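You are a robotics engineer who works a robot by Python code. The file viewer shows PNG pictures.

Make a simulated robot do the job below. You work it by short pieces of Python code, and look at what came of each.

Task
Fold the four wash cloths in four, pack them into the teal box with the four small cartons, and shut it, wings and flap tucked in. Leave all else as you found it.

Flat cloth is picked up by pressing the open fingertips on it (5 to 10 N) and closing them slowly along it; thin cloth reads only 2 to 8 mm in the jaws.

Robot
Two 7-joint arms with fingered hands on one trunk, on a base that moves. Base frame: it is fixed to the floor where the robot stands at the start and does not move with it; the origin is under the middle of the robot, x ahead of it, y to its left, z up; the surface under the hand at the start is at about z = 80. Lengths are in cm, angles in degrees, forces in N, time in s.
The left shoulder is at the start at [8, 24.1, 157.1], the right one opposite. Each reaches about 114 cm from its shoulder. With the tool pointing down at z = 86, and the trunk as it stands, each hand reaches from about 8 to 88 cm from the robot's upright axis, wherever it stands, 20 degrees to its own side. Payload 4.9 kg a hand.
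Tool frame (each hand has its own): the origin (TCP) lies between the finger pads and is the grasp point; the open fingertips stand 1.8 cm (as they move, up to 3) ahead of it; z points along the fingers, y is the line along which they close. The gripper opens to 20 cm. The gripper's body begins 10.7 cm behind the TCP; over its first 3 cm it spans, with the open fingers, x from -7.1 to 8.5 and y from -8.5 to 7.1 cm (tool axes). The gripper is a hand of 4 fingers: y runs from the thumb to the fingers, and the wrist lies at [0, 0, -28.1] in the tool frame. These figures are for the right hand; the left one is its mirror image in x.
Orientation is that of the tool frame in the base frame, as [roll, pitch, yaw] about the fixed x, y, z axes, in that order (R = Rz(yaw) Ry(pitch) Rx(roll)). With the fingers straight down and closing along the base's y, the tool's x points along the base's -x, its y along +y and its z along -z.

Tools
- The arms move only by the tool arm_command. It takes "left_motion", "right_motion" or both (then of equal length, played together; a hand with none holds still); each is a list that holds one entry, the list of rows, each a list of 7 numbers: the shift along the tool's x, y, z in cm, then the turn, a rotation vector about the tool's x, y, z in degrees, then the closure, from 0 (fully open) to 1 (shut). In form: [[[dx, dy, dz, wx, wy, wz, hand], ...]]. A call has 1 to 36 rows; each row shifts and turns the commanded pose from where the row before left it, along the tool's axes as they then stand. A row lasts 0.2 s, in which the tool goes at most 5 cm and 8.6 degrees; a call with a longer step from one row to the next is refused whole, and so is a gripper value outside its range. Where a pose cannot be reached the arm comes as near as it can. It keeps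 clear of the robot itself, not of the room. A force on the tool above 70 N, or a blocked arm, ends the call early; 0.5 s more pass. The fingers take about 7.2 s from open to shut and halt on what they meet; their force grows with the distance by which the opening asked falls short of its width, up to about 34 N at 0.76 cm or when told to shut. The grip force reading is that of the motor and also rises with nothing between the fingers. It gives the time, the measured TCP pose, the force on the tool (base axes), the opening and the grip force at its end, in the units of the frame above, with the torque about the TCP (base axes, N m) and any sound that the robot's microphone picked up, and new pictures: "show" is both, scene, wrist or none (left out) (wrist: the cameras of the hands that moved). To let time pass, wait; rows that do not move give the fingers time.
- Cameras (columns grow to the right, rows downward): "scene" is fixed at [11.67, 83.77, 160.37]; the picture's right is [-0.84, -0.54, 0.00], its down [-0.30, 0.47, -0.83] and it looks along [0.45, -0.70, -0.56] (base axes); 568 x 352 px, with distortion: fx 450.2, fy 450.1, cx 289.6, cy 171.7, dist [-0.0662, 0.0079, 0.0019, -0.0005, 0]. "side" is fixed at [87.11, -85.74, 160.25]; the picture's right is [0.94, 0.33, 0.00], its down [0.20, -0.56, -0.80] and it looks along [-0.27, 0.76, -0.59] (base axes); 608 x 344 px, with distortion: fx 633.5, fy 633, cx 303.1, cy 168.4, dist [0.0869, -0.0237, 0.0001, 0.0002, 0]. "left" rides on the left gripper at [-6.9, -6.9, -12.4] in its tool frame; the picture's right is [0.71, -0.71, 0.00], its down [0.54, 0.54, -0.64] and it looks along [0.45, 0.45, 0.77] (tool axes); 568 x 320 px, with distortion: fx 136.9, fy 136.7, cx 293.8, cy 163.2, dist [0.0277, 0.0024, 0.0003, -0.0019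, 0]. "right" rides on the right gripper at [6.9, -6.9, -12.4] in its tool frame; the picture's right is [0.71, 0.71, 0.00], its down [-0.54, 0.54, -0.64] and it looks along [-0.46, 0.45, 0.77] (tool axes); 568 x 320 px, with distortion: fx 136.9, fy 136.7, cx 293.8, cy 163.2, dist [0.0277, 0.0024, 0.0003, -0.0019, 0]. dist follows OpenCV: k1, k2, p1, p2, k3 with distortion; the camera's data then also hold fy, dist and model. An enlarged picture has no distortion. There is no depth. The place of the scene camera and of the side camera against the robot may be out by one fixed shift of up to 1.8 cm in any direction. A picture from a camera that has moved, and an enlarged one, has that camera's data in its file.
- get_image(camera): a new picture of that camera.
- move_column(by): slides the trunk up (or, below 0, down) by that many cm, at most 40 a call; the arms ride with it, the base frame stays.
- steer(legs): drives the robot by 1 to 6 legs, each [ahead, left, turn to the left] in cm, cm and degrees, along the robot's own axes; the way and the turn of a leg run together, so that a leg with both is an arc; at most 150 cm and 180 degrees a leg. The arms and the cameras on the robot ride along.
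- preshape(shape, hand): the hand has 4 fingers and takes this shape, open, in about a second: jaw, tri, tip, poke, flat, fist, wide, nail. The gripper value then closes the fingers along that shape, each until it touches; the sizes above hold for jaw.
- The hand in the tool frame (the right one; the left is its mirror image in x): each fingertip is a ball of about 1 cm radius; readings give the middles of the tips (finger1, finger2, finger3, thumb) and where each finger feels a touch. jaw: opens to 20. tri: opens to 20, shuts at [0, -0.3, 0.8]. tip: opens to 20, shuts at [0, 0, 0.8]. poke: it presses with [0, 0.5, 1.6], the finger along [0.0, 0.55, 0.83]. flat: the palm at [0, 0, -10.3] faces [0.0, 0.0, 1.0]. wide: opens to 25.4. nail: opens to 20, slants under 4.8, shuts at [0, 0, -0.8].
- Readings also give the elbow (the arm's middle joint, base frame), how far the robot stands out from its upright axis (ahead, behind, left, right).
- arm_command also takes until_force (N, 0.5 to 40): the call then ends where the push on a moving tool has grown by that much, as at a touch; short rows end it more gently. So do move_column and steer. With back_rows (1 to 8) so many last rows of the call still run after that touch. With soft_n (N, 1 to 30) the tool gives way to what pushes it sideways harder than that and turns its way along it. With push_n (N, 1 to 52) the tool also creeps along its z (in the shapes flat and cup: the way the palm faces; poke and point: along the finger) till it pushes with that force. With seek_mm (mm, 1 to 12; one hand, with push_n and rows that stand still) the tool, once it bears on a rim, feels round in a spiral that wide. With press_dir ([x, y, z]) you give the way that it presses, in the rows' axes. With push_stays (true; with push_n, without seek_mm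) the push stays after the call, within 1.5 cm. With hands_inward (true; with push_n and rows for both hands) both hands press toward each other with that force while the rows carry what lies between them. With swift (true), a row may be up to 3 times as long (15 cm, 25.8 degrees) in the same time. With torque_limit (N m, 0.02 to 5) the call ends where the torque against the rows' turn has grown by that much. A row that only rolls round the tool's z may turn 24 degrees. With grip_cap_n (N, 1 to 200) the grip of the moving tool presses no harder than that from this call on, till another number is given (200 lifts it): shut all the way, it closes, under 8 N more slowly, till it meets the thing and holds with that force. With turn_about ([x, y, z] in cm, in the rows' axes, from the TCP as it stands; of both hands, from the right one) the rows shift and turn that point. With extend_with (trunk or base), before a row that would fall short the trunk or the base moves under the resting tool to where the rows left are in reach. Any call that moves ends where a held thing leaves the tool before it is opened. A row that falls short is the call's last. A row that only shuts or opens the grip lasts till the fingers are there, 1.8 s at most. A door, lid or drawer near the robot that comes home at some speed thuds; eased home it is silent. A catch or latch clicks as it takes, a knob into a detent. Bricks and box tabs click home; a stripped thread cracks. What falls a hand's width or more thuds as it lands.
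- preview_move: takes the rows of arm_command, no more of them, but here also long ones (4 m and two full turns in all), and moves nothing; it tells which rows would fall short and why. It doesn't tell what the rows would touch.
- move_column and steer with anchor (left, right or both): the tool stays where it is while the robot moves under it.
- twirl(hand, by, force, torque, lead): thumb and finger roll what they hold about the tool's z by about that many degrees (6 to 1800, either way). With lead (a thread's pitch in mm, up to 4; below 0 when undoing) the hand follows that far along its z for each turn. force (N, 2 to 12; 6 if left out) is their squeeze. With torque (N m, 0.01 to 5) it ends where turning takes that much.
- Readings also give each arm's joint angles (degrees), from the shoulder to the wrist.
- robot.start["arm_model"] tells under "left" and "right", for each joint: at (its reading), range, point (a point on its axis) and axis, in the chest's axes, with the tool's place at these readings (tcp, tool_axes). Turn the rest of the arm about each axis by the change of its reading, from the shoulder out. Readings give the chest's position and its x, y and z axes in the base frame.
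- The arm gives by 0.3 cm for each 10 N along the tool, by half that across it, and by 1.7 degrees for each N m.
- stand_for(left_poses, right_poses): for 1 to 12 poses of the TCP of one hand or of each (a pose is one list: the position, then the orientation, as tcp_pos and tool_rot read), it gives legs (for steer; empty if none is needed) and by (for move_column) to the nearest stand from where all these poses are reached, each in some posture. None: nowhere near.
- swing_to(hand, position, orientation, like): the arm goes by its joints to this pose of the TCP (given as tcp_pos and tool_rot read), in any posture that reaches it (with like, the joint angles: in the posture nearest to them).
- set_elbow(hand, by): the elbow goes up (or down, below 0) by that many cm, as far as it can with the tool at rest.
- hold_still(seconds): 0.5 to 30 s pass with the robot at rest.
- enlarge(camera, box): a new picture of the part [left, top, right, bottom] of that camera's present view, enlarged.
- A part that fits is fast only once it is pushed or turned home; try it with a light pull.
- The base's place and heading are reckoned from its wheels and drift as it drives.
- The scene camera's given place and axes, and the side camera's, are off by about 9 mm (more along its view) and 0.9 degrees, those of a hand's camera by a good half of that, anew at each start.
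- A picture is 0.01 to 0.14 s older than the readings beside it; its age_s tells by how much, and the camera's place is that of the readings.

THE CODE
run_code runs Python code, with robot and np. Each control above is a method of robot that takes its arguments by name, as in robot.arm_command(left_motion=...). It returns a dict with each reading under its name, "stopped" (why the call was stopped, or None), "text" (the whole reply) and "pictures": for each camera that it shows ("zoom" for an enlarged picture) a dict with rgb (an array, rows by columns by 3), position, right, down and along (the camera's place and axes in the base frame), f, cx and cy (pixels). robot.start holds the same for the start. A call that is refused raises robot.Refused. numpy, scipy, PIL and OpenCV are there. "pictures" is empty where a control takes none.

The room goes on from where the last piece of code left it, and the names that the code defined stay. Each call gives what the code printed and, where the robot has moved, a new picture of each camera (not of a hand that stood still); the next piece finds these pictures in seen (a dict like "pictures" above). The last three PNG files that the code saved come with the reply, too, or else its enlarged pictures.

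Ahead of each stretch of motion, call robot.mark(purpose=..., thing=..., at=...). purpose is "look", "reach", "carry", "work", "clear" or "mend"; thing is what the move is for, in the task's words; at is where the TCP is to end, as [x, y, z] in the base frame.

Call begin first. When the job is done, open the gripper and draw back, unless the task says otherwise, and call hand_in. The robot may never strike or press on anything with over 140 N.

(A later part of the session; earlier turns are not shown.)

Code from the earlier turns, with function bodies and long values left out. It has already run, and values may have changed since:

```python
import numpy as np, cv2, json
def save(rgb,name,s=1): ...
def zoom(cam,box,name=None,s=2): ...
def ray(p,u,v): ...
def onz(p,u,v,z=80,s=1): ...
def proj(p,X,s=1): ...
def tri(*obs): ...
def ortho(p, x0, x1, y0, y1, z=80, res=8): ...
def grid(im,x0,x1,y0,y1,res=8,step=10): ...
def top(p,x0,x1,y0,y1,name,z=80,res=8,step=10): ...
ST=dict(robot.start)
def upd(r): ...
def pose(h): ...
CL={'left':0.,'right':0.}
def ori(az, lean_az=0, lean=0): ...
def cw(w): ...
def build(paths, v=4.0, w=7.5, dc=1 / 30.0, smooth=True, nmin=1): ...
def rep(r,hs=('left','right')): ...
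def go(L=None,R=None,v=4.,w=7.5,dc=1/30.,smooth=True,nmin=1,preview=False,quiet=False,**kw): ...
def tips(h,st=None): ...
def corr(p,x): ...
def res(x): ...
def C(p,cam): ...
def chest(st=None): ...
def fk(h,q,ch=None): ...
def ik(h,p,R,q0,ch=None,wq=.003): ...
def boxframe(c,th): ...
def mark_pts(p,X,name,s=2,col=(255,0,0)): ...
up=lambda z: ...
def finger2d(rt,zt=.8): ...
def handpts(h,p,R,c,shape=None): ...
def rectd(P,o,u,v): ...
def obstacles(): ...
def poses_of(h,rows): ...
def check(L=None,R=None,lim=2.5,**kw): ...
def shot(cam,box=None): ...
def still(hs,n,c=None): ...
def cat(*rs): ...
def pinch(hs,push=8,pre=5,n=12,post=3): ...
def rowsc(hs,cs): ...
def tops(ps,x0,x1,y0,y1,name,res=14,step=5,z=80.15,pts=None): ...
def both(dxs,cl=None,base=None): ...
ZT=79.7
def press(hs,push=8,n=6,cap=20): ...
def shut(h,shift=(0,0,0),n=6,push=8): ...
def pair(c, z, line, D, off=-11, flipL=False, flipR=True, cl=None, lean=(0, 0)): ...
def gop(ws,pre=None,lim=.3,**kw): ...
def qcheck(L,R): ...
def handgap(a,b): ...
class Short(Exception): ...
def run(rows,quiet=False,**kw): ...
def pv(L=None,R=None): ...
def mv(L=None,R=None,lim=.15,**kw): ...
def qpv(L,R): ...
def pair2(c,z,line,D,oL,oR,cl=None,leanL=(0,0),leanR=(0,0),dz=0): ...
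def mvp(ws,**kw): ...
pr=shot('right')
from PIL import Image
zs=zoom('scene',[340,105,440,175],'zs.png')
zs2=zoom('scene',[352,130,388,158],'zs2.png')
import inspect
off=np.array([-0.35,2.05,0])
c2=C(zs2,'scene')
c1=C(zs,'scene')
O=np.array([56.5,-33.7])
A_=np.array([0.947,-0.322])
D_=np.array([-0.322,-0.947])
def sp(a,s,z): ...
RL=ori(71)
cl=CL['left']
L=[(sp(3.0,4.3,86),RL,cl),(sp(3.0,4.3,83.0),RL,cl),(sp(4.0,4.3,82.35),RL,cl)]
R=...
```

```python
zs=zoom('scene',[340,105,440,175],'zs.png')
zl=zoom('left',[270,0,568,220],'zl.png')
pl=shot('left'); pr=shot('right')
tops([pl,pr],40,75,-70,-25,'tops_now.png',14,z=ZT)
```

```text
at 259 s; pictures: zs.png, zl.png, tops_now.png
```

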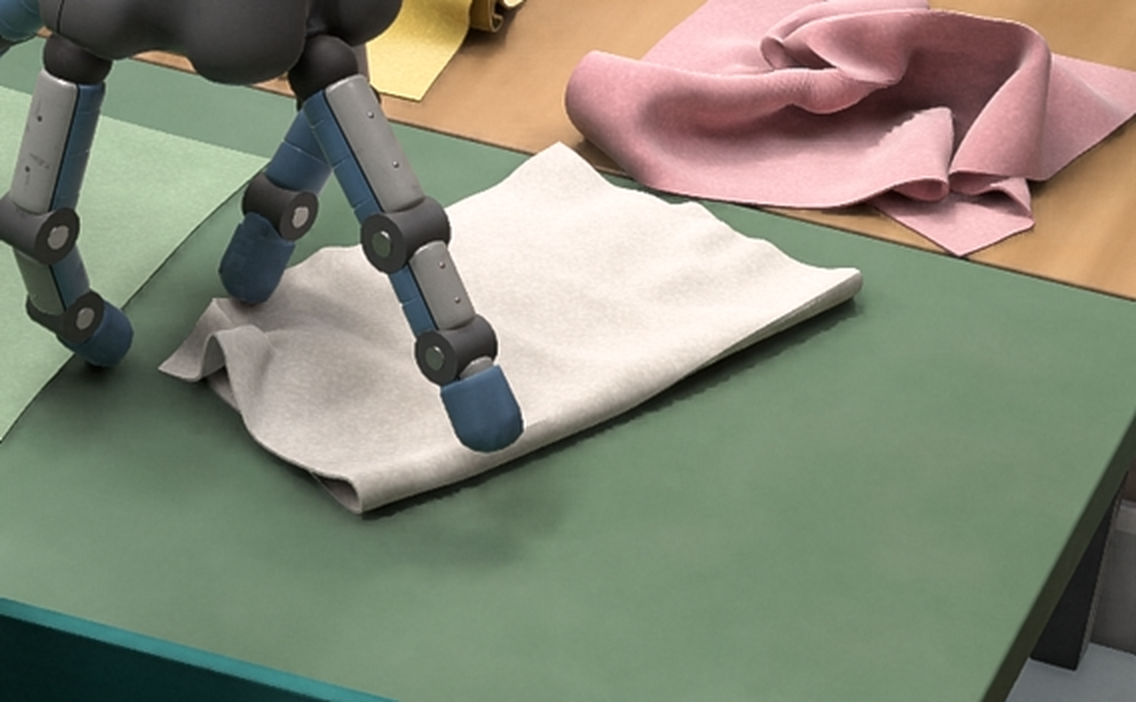

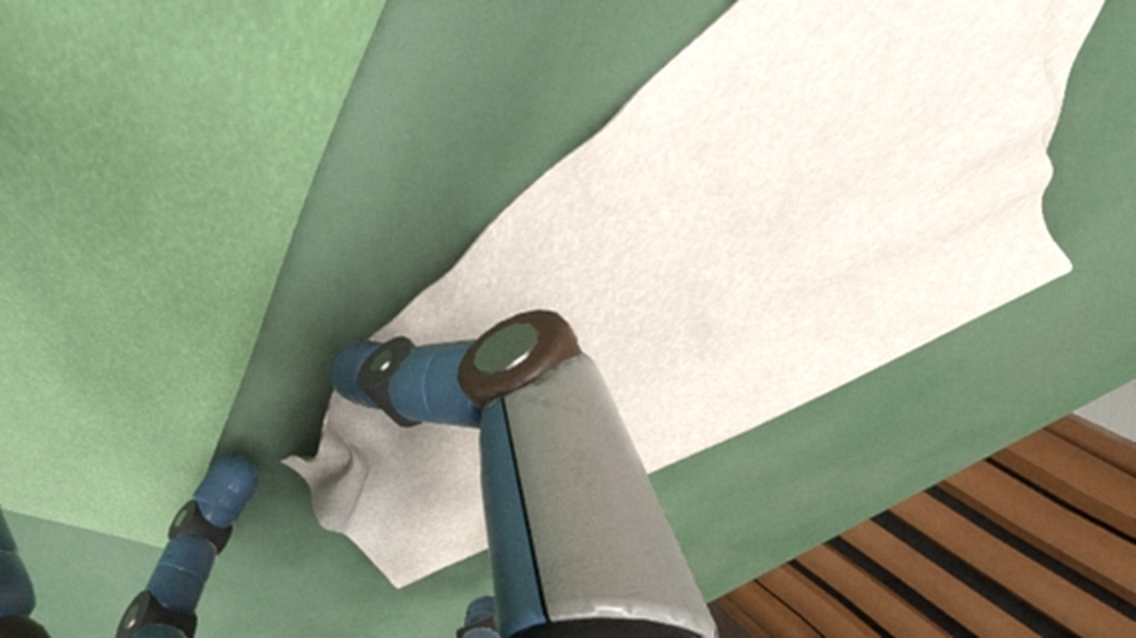

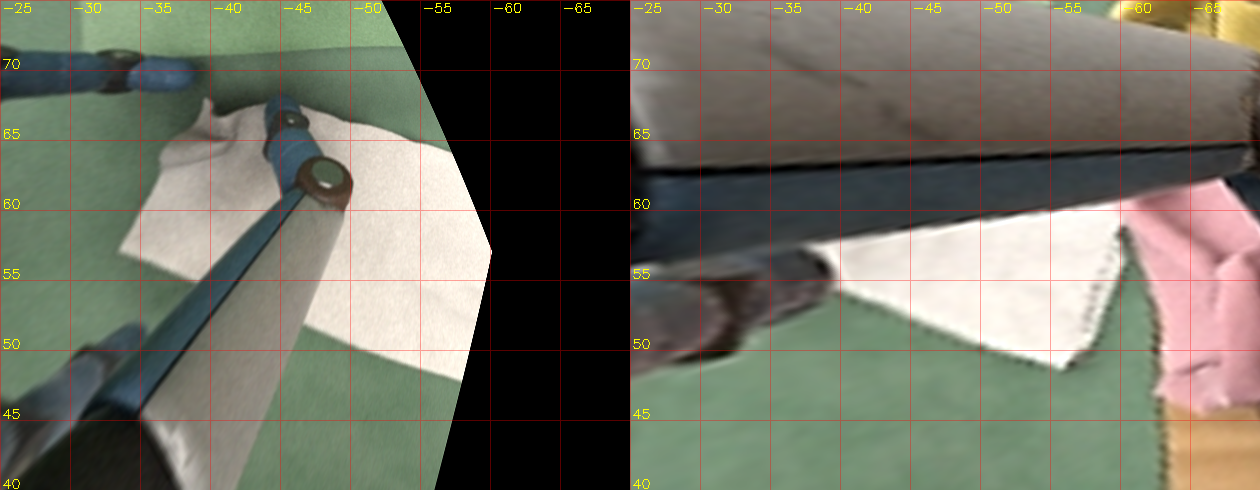

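```python
c1=C(zs,'scene')
for nm,(u,v),zz in [('fold L',(360,512),ZT+.2),('fold R',(858,283),ZT+.5),('top R',(560,143),ZT+.5),('top L',(160,370),ZT+.4),('side R',(700,205),ZT+.4),('edge',(330,248),ZT+.6),('edge2',(490,190),ZT+.5)]:
    p=onz(c1,u,v,zz,2)+off; print(nm,np.round(p,1),'a,s',np.round([(p[:2]-O)@A_,(p[:2]-O)@D_],1))
for nm,(u,v),zz in [('fold L',(400,585),ZT+.5),('fold R',(1071,267),ZT+.7),('top L',(283,460),ZT+.4),('edge',(600,135),ZT+.5)]:
    p=onz(zl,u,v,zz,2); print(nm,np.round(p,1),'a,s',np.round([(p[:2]-O)@A_,(p[:2]-O)@D_],1))
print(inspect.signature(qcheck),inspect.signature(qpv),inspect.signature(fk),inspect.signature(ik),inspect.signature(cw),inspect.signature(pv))
print([ (w,round(cw(w),3)) for w in (0,1,3,5,8,14,20)])
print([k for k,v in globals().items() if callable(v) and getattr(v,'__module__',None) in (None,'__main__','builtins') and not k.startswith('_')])
import dis
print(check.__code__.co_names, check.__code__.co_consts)
```

```text
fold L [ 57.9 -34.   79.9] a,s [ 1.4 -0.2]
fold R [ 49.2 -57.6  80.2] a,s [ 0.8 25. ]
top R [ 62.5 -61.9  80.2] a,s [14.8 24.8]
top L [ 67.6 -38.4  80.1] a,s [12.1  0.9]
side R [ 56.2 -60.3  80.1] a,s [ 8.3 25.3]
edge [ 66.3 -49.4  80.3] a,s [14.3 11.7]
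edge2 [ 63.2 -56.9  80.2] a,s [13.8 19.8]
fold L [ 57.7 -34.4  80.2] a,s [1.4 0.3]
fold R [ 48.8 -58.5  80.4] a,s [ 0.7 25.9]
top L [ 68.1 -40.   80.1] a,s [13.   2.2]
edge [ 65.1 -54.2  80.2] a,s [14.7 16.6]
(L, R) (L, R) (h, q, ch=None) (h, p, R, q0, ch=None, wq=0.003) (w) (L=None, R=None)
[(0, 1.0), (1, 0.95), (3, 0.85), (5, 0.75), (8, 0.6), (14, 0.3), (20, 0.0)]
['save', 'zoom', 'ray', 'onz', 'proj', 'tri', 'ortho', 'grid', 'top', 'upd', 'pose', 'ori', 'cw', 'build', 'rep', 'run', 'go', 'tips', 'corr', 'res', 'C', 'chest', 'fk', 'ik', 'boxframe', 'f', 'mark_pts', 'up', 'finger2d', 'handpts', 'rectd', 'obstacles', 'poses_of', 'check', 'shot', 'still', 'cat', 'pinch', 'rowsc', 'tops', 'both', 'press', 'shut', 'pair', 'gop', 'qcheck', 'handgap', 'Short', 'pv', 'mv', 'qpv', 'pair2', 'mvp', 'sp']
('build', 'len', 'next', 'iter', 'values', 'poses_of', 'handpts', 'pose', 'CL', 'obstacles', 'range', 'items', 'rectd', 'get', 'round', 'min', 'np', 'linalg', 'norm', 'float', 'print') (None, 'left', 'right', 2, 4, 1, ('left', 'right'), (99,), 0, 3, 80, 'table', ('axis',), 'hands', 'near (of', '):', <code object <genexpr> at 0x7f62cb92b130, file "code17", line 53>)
at 259 s; pictures: none, as the robot has not moved
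```

```python
c14=cw(14)
RL=ori(71)
robot.mark(purpose='work',thing='white wash cloth',at=list(sp(2,12.6,82.1)))
L=[(sp(11.5,5.5,85),RL,cw(7)),(sp(6.0,12.6,85),RL,cw(13)),(sp(6.0,12.6,83.2),RL,c14)]
mv(L,None)
print(np.round(tips('left'),2))
r=go([(sp(6.0,12.6,82.1),RL,c14)],None,v=0.5)
print(np.round(tips('left'),2), ST.get('left_touch'))
print(r['text'])
```

```text
near (of 9 ): {('left', 'table'): (1.0, 0)}
t 262.8 stopped: None
  left [57.72, -47.49, 83.47] [-179.8, -0.3, 161.2] F [0.5, 3.1, 0.8] w 13.84 g 0.1 q [-49.4, 31.1, 47.8, 58.1, -22.5, -80.9, 80.6]
  > left joints allow a turn about the tool's z of: [270.0, -100.0]
[[ 71.55 -52.22  84.71]
 [ 60.29 -40.06  82.63]
 [ 43.93 -42.63  84.88]
 [ 55.16 -55.07  82.64]]
t 263.8 stopped: None
  left [58.15, -47.52, 82.03] [180.0, 0.1, 160.8] F [1.9, 2.2, 0.6] w 13.84 g 0.1 q [-47.9, 31.8, 47.3, 54.5, -23.2, -77.9, 80.5]
  > left joints allow a turn about the tool's z of: [270.0, -100.0]
[[ 71.94 -52.35  83.38]
 [ 60.76 -40.02  81.22]
 [ 44.38 -42.57  83.33]
 [ 55.54 -55.08  81.17]] [None, [0.0, 6.76, 1.94], None, None]
t: 263.8
left_tcp_pos: [58.15, -47.52, 82.03]
left_tool_rot: [180.0, 0.1, 160.8]
left_ft_force: [1.9, 2.2, 0.6]
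left_wrist_torque: [-0.51, 0.38, 0.08]
left_width: 13.84
left_gripper_force: 0.1
left_shape: tip
left_fingertips: [[-14.61, -0.03, -1.32], [0.0, 7.94, 0.81], [14.63, 0.15, -1.33], [-0.02, -8.0, 0.86]]
left_joint angles: [-47.9, 31.8, 47.3, 54.5, -23.2, -77.9, 80.5]
left_elbow: [18.9, -38.9, 122.5]
right_tcp_pos: [53.01, -88.97, 99.02]
right_tool_rot: [-179.7, 0.0, -104.8]
right_ft_force: [-0.8, 0.3, -0.3]
right_wrist_torque: [0.1, 0.1, 0.05]
right_width: 5.07
right_gripper_force: 0.1
right_shape: tip
right_fingertips: [[14.64, -0.07, -1.33], [0.03, 3.53, 0.81], [-14.57, -0.04, -1.29], [0.04, -3.48, 0.73]]
right_joint angles: [73.8, 51.8, -95.5, 94.7, 51.1, -88.3, -141.4]
right_elbow: [13.3, -102.3, 131.0]
left joints allow a turn about the tool's z of: [270.0, -100.0]
trunk travel left (down, up): [-60.7, 23.3]
robot x, y, heading: [-8.64, -45.91, 0.2]
stands out: [82.0, 30.0, 35.0, 66.0]
chest position: [-8.14, -46.35, 158.97]
chest axes: [[1.0, 0.0076, -0.0039], [-0.0076, 1.0, 0.0024], [0.0039, -0.0024, 1.0]]
at 264 s; pictures: scene, left, side
```

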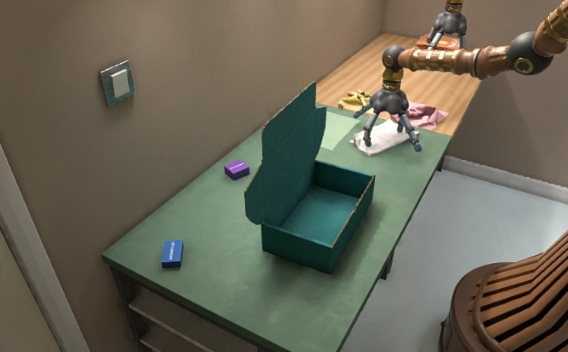

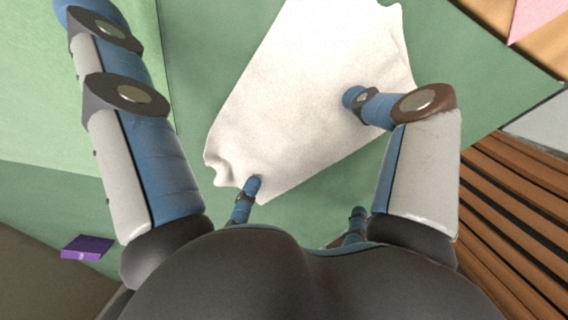

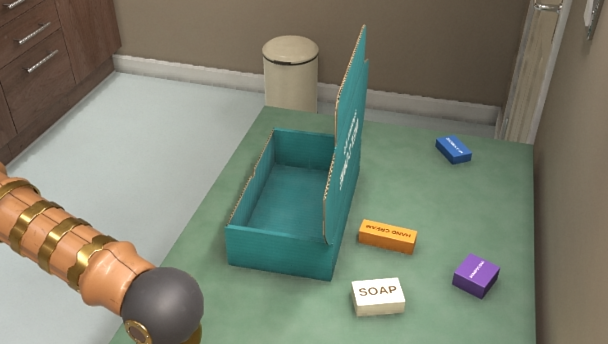

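```python
r=go([(sp(5.6,12.6,82.0),RL,c14),(sp(2.0,12.6,82.0),RL,c14)],None,v=0.6)
print(np.round(tips('left'),2), ST.get('left_touch'))
zs=zoom('scene',[340,105,440,175],'zs.png')
pl=shot('left'); pr=shot('right')
tops([pl,pr],40,75,-70,-25,'tops_now.png',14,z=ZT)
```

```text
t 265.6 stopped: None
  left [54.37, -46.39, 82.07] [179.9, 0.2, 161.2] F [2.7, 0.8, 0.7] w 13.87 g 0.0 q [-54.1, 25.4, 48.6, 64.5, -18.9, -81.9, 81.8]
  > left joints allow a turn about the tool's z of: [270.0, -110.0]
[[ 68.19 -51.13  83.44]
 [ 56.93 -38.87  81.27]
 [ 40.56 -41.53  83.35]
 [ 51.81 -53.97  81.2 ]] [None, [0.0, 6.76, 1.94], None, None]
at 266 s; pictures: scene, left, side, zs.png, tops_now.png
```

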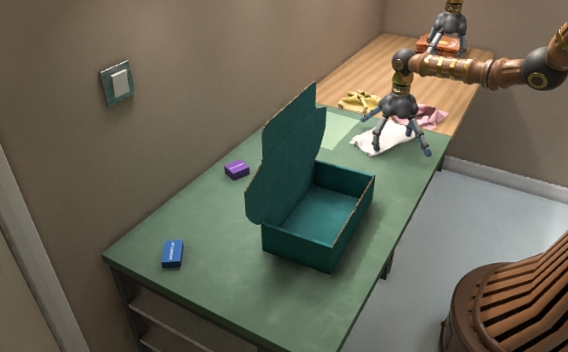

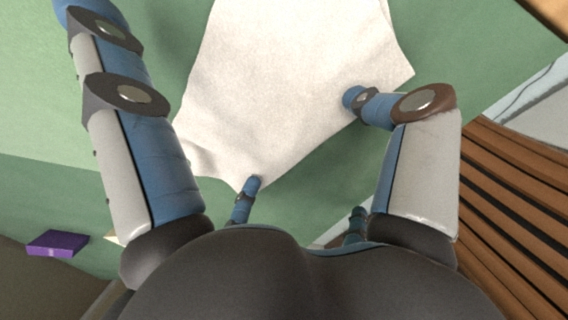

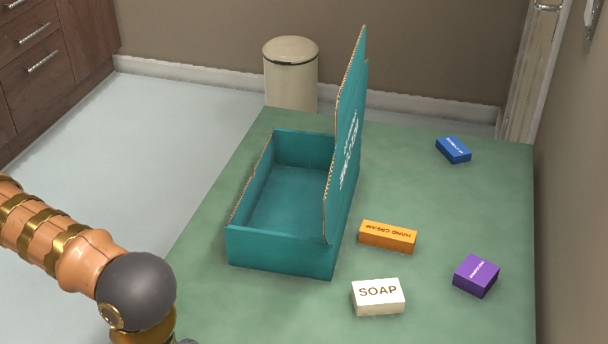

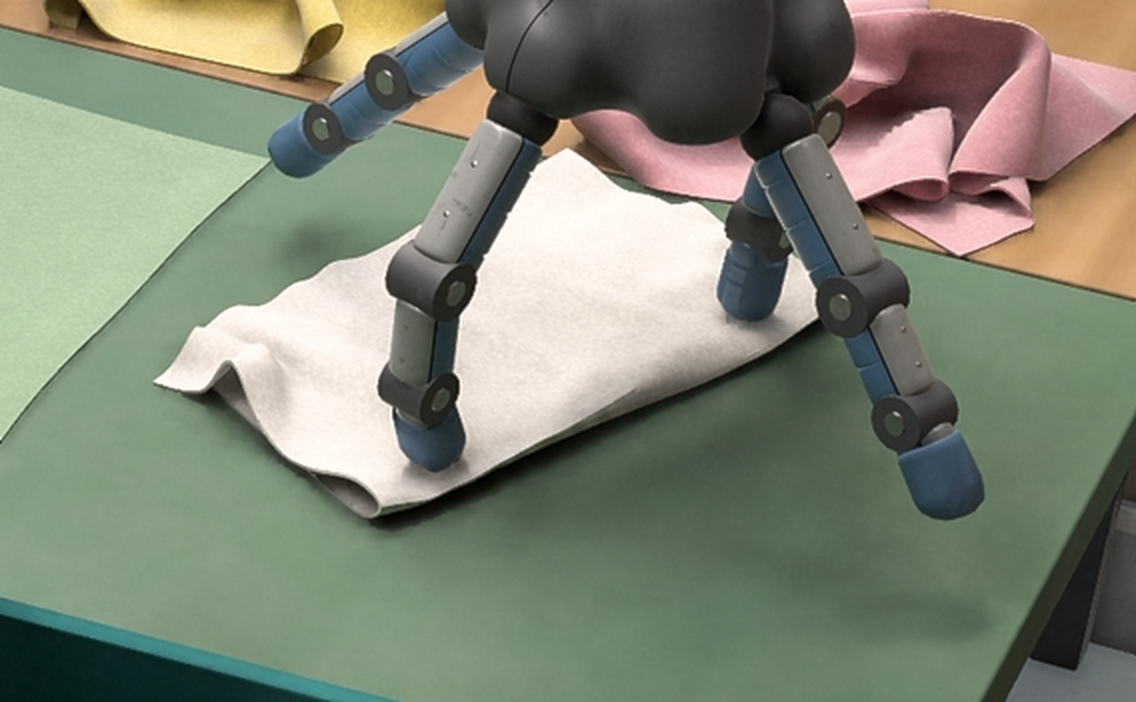

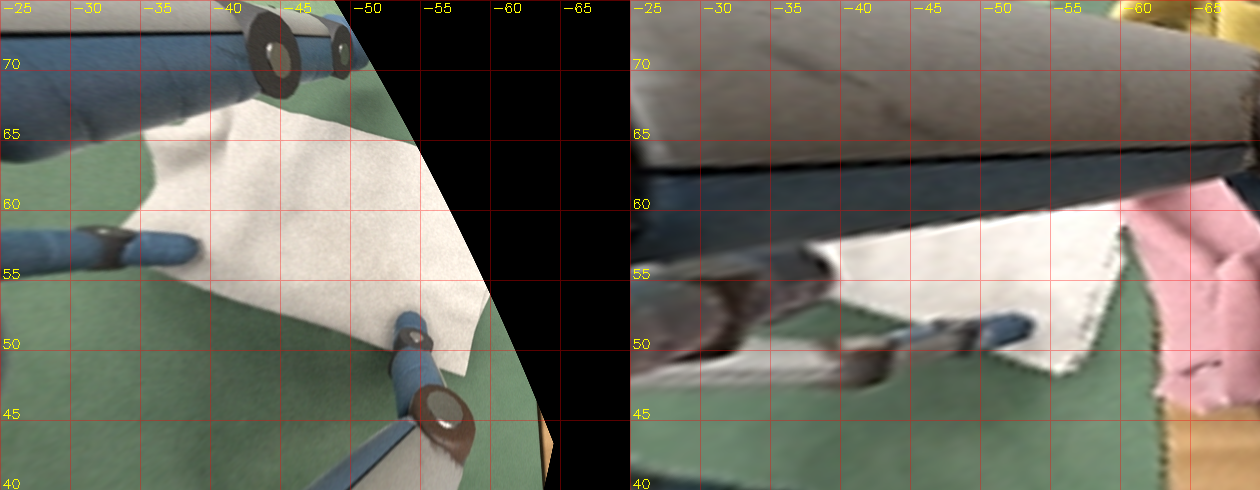

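```python
_upd=upd
def upd(r):
    for h in ('left','right'):
        if h+'_tcp_pos' in r: ST[h+'_touch']=r.get(h+'_touch')
    return _upd(r)
ST['left_touch']=None
r=go([(sp(2.5,12.6,83),RL,c14),(sp(6.0,12.6,83),RL,c14),(sp(6.0,12.6,81.9),RL,c14)],None,v=1.5)
print(np.round(tips('left'),2)[:,2], r.get('left_touch'))
```

```text
t 267.2 stopped: None
  left [58.11, -47.52, 81.97] [179.8, -0.1, 160.7] F [0.0, 1.3, 2.1] w 13.87 g 0.0 q [-47.4, 31.8, 46.5, 54.0, -23.1, -78.0, 80.9]
  > left joints allow a turn about the tool's z of: [270.0, -100.0]
[83.26 81.19 83.33 81.08] None
at 267 s; pictures: scene, left, side
```

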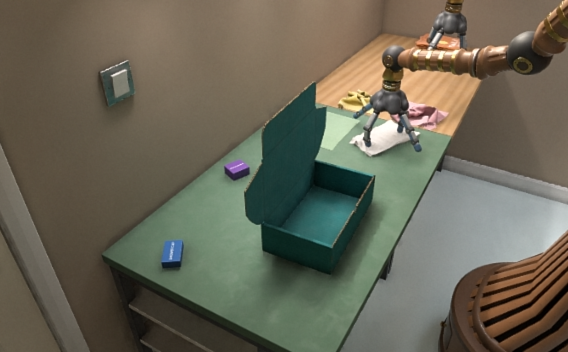

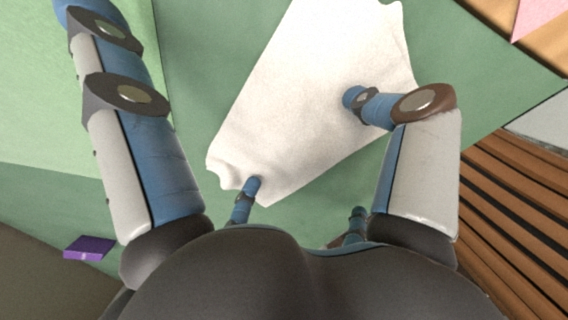

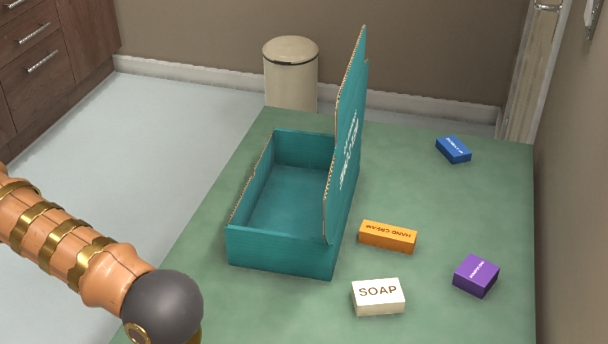

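```python
r=run({'left':[[0,0,0.12,0,0,0,c14],[0,0,0,0,0,0,c14],[0,0,0,0,0,0,c14]]}) if False else robot.arm_command(left_motion=[[[0,0,0.12,0,0,0,c14],[0,0,0,0,0,0,c14],[0,0,0,0,0,0,c14]]])
upd(r)
print(r['left_tcp_pos'],r['left_ft_force'],r.get('left_mean force'),np.round(tips('left'),2)[:,2], r.get('left_touch'))
```

```text
[58.13, -47.53, 81.98] [0.2, 1.2, 4.4] [0.3, 1.25, 4.1] [83.3  81.23 83.31 81.06] None
at 268 s; pictures: scene, side
```

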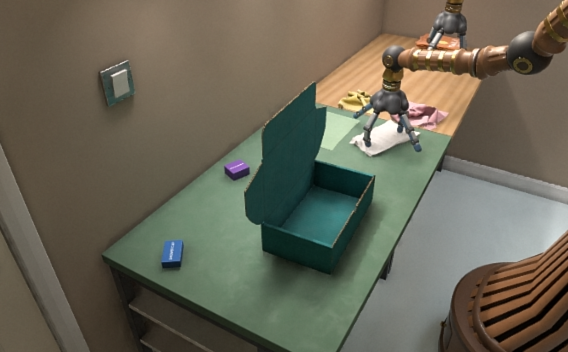

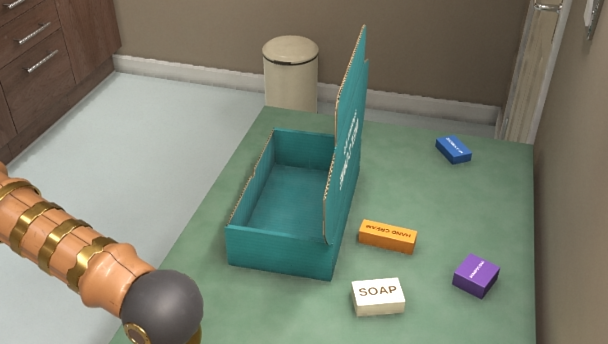

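```python
r=robot.arm_command(left_motion=[[[0.6,0,-0.02,0,0,0,c14]]+[[0.68,0,0,0,0,0,c14]]*5]); upd(r)
print(r['left_tcp_pos'],r['left_ft_force'],np.round(tips('left'),2)[:,2], r.get('left_touch'))
zs=zoom('scene',[340,105,440,175],'zs.png')
pl=shot('left')
tops([pl,pr],40,75,-70,-25,'tops_now.png',14,z=ZT)
```

```text
[54.45, -46.27, 81.98] [3.9, 0.6, 2.2] [83.35 81.21 83.26 81.16] None
at 270 s; pictures: scene, left, side, zs.png, tops_now.png
```

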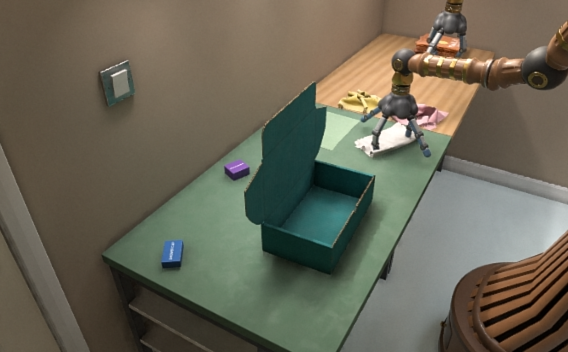

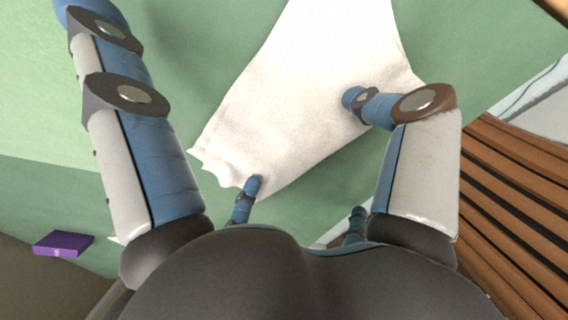

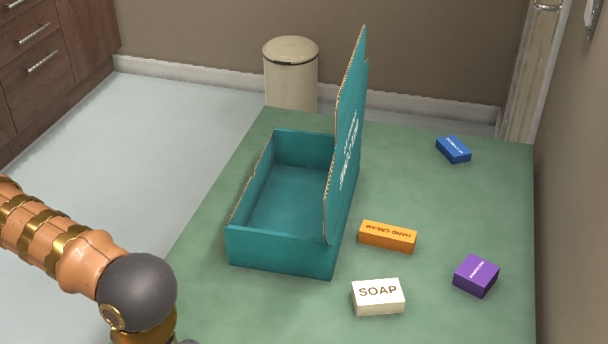

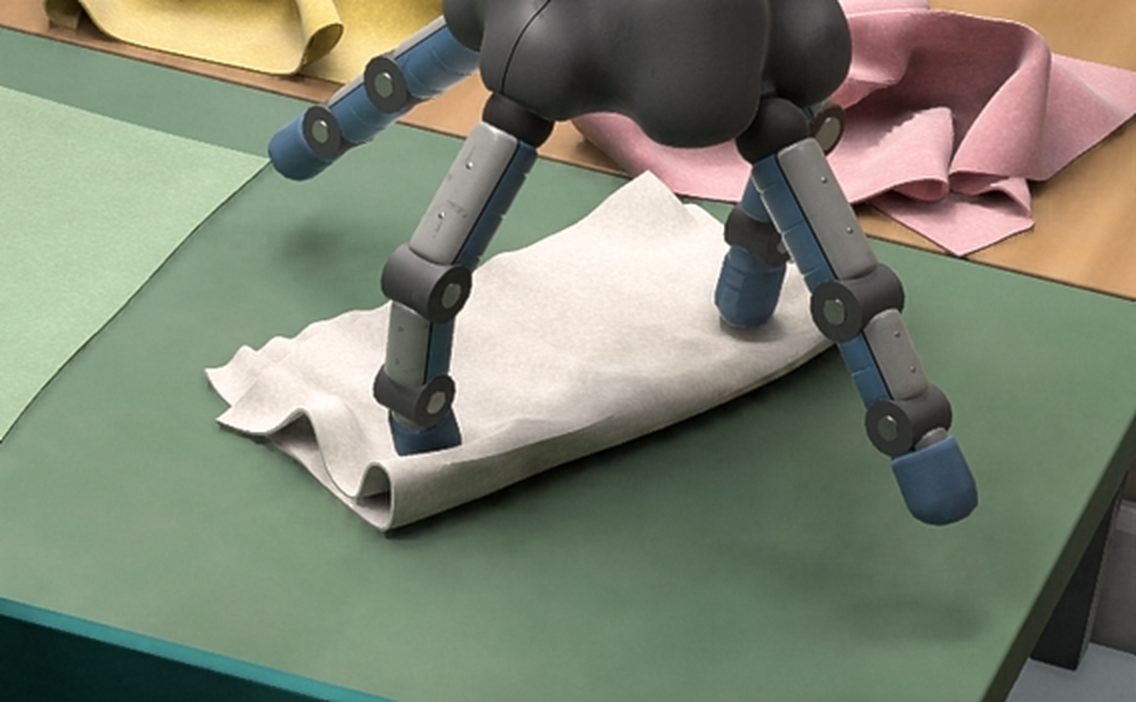

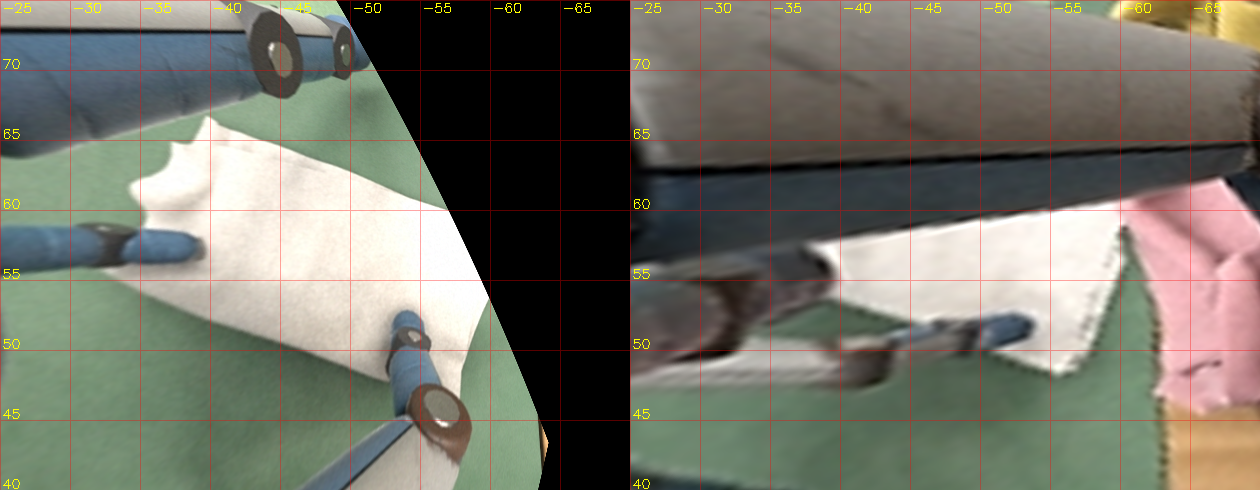

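```python
robot.mark(purpose='work',thing='white wash cloth',at=[46.8,-38,81.8])
r=robot.arm_command(left_motion=[[[0,0,0.2,0,0,0,c14]]*2+[[0,0,0,0,0,2,c14]]*5],turn_about=[0,8,0]); upd(r)
print(r['stopped'],r['left_tcp_pos'],r['left_tool_rot'],r['left_ft_force'],np.round(tips('left'),2), r.get('left_touch'))
zs=zoom('scene',[340,105,440,175],'zs.png')
pl=shot('left'); pr=shot('right')
tops([pl,pr],35,70,-70,-25,'tops_now.png',14,z=ZT)
```

```text
None [53.32, -45.83, 81.94] [179.8, 0.4, 151.5] [3.0, -0.9, 12.9] [[ 66.13 -52.83  83.36]
 [ 57.03 -38.85  81.15]
 [ 40.52 -38.72  83.17]
 [ 49.58 -52.84  81.08]] None
at 272 s; pictures: scene, left, side, zs.png, tops_now.png
```

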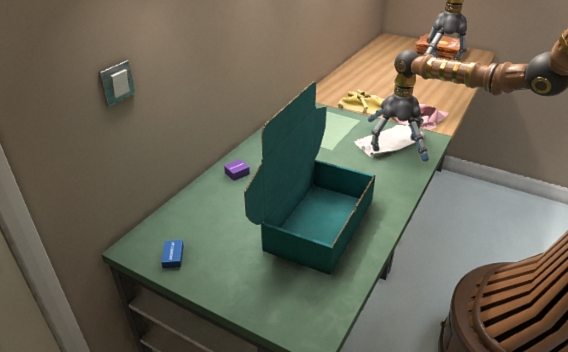

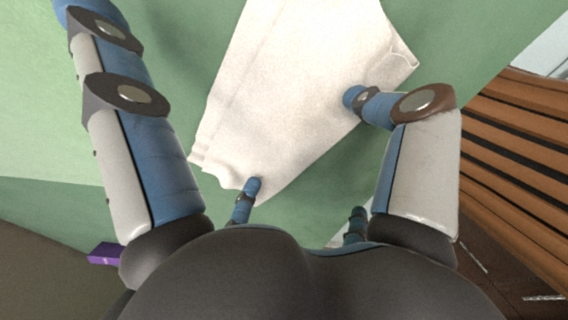

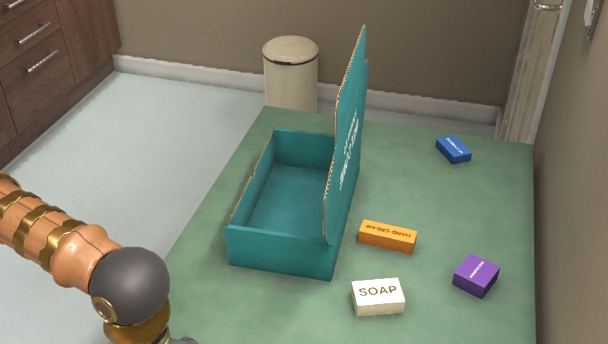

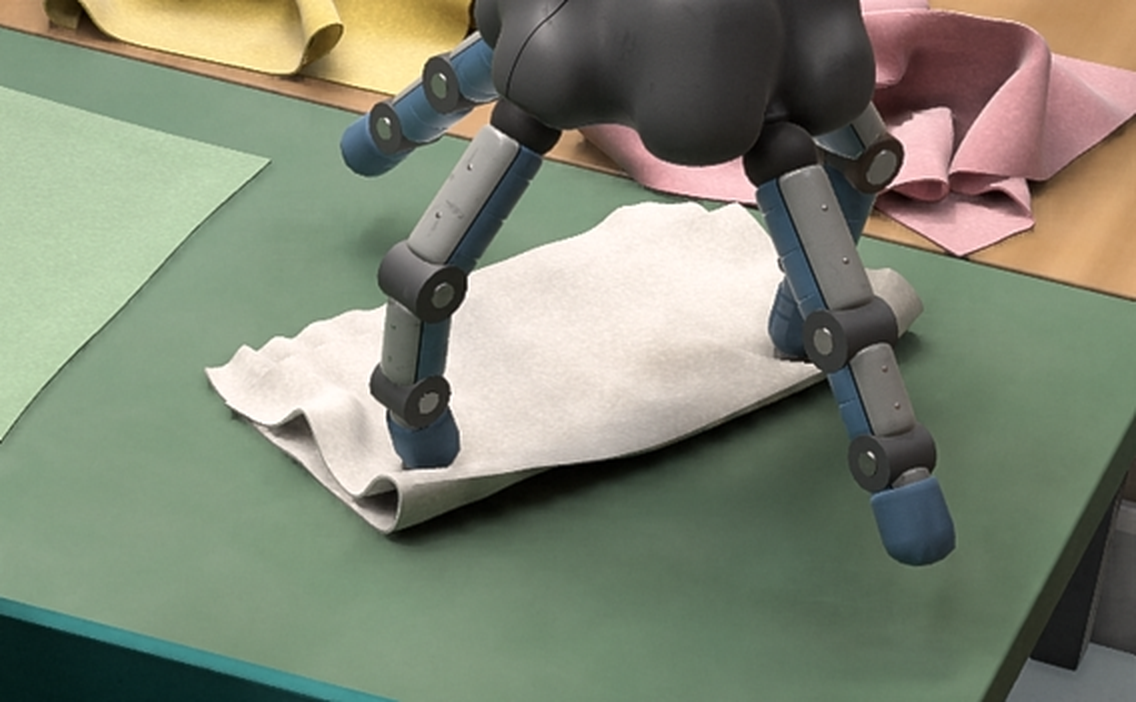

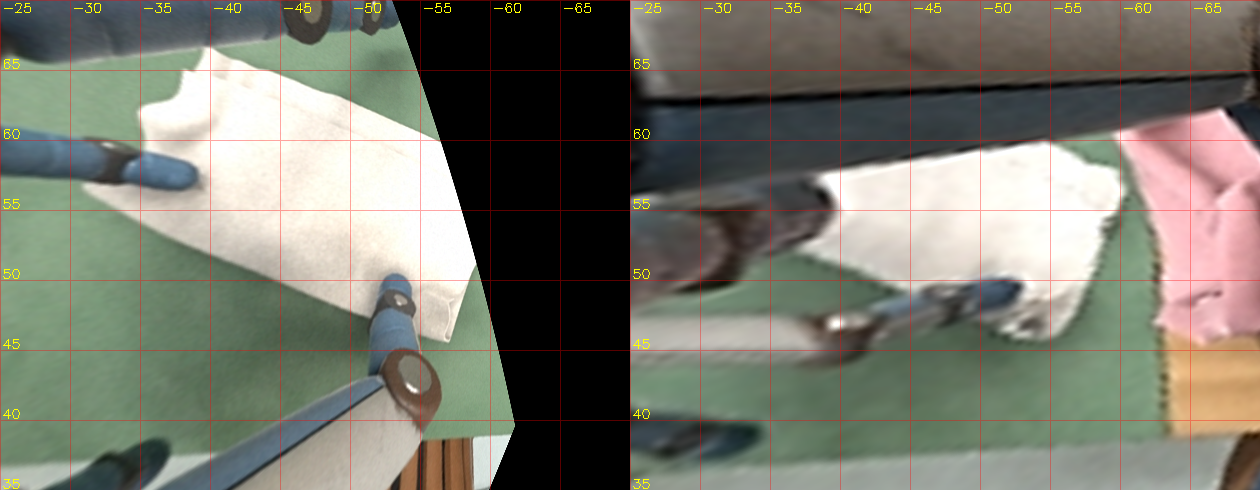

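```python
robot.mark(purpose='mend',thing='white wash cloth',at=[55.2,-46.6,86])
rows=[[0,0,-0.3,0,0,0,c14]]+[[-0.3,0,0,0,0,-1.5,c14]]*4+[[0,0,-1.0,0,0,0,c14],[0,0,-2.0,0,0,0,c14],[0,0,-2.0,0,0,0,c14]]
r=robot.arm_command(left_motion=[rows],turn_about=[0,8,0]); upd(r)
print(r['stopped'],r['left_tcp_pos'],r['left_tool_rot'],r['left_ft_force'])
zs=zoom('scene',[340,105,440,175],'zs.png')
pl=shot('left'); pr=shot('right')
tops([pl,pr],35,70,-70,-25,'tops_now.png',14,z=ZT)
zl=zoom('left',[170,0,470,220],'zl.png')
```

```text
None [54.84, -46.51, 86.72] [-179.8, 0.1, 156.8] [1.1, 1.3, -1.5]
at 274 s; pictures: scene, left, side, zs.png, tops_now.png, zl.png
```

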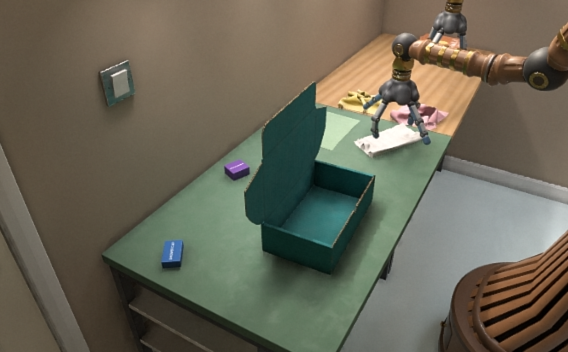

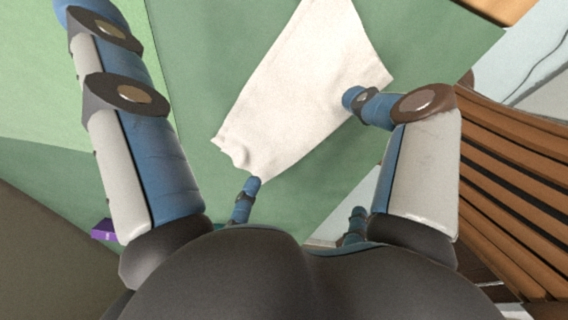

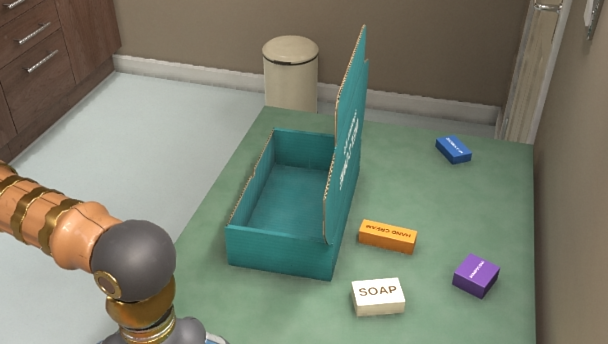

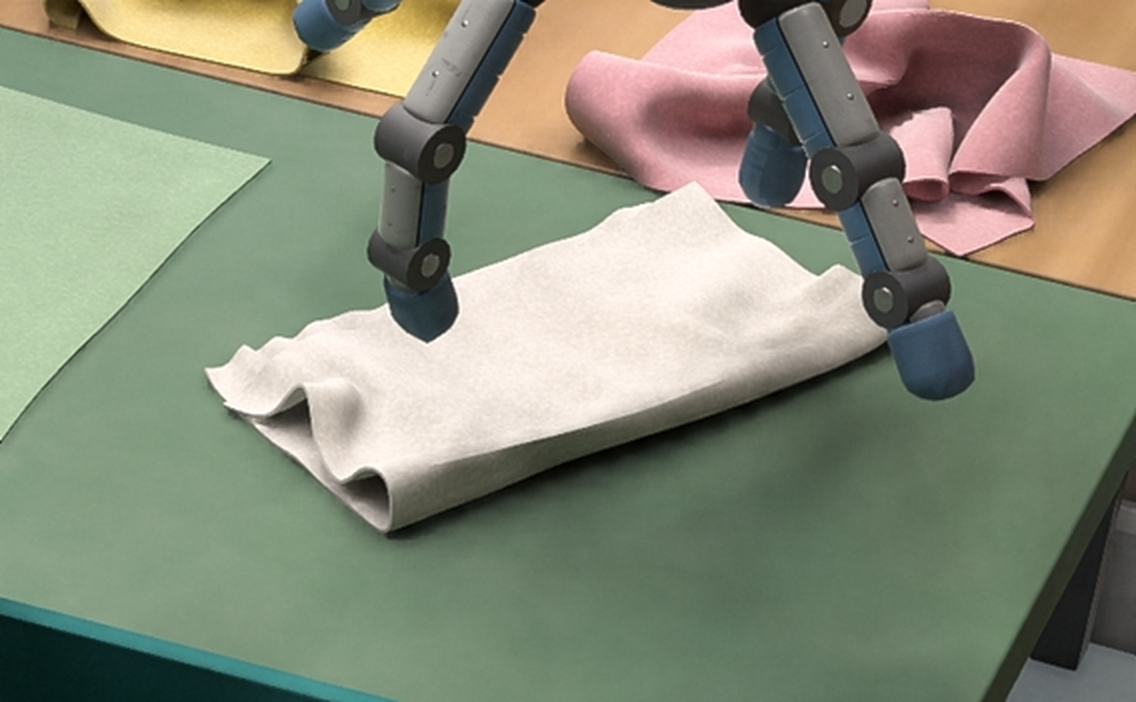

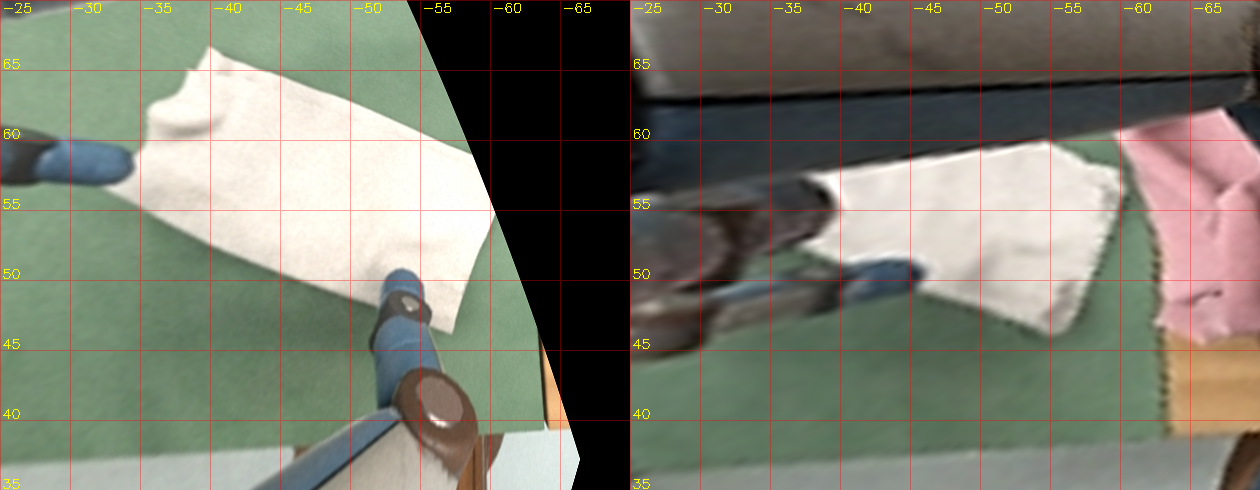

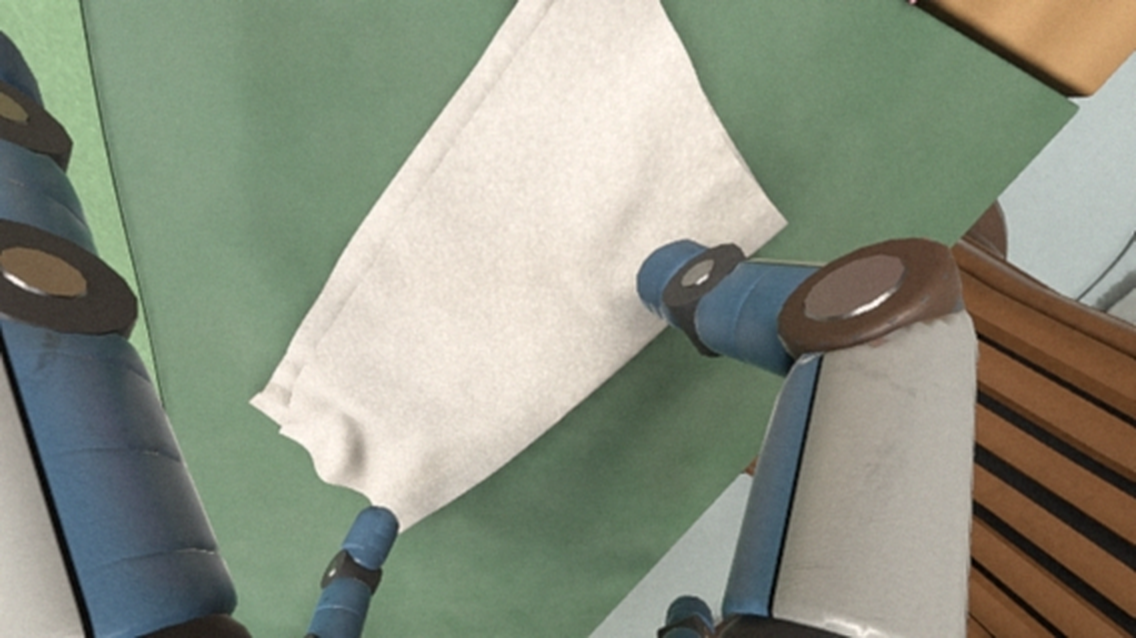

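```python
Image.fromarray(pr['rgb']).resize((1136,640),Image.LANCZOS).save('right_now.png')
X=onz(zl,786,222,ZT+1.2,2); print(X, onz(zl,600,388,ZT+1.2,2), onz(zl,402,532,ZT+1.5,2))
c1=C(zs,'scene'); print(onz(c1,880,352,ZT+.4,2)+off, onz(c1,700,415,ZT+.2,2)+off, onz(c1,392,532,ZT+.2,2)+off)
Q=np.array([49.3,-53.9])
L=[(np.array([52,-50.5,88]),ori(112),cw(10)),(np.array([Q[0],Q[1],86.0]),ori(158),cw(5))]
robot.mark(purpose='reach',thing='white wash cloth',at=[Q[0],Q[1],82.3])
mv(L,None,w=8)
pl=shot('left')
tops([pl,pr],35,70,-70,-25,'tops_now.png',14,z=ZT+1)
zs=zoom('scene',[340,105,440,175],'zs.png')
zl=zoom('left',[200,40,440,220],'zl.png')
```

```text
[ 46.98 -57.15  80.9 ] [ 49.9  -48.25  80.9 ] [ 56.57 -34.38  81.2 ]
[ 46.84 -53.47  80.1 ] [ 50.68 -46.21  79.9 ] [ 56.49 -33.44  79.9 ]
near (of 24 ): {}
t 277.1 stopped: None
  left [49.38, -53.97, 85.9] [-180.0, -0.1, -112.0] F [2.1, 2.5, -1.2] w 5.3 g 6.9 q [-75.1, 31.0, 69.9, 72.6, -28.8, -84.8, 168.5]
  > left joints allow a turn about the tool's z of: [360.0, -20.0]
at 277 s; pictures: scene, left, side, tops_now.png, zs.png, zl.png
```

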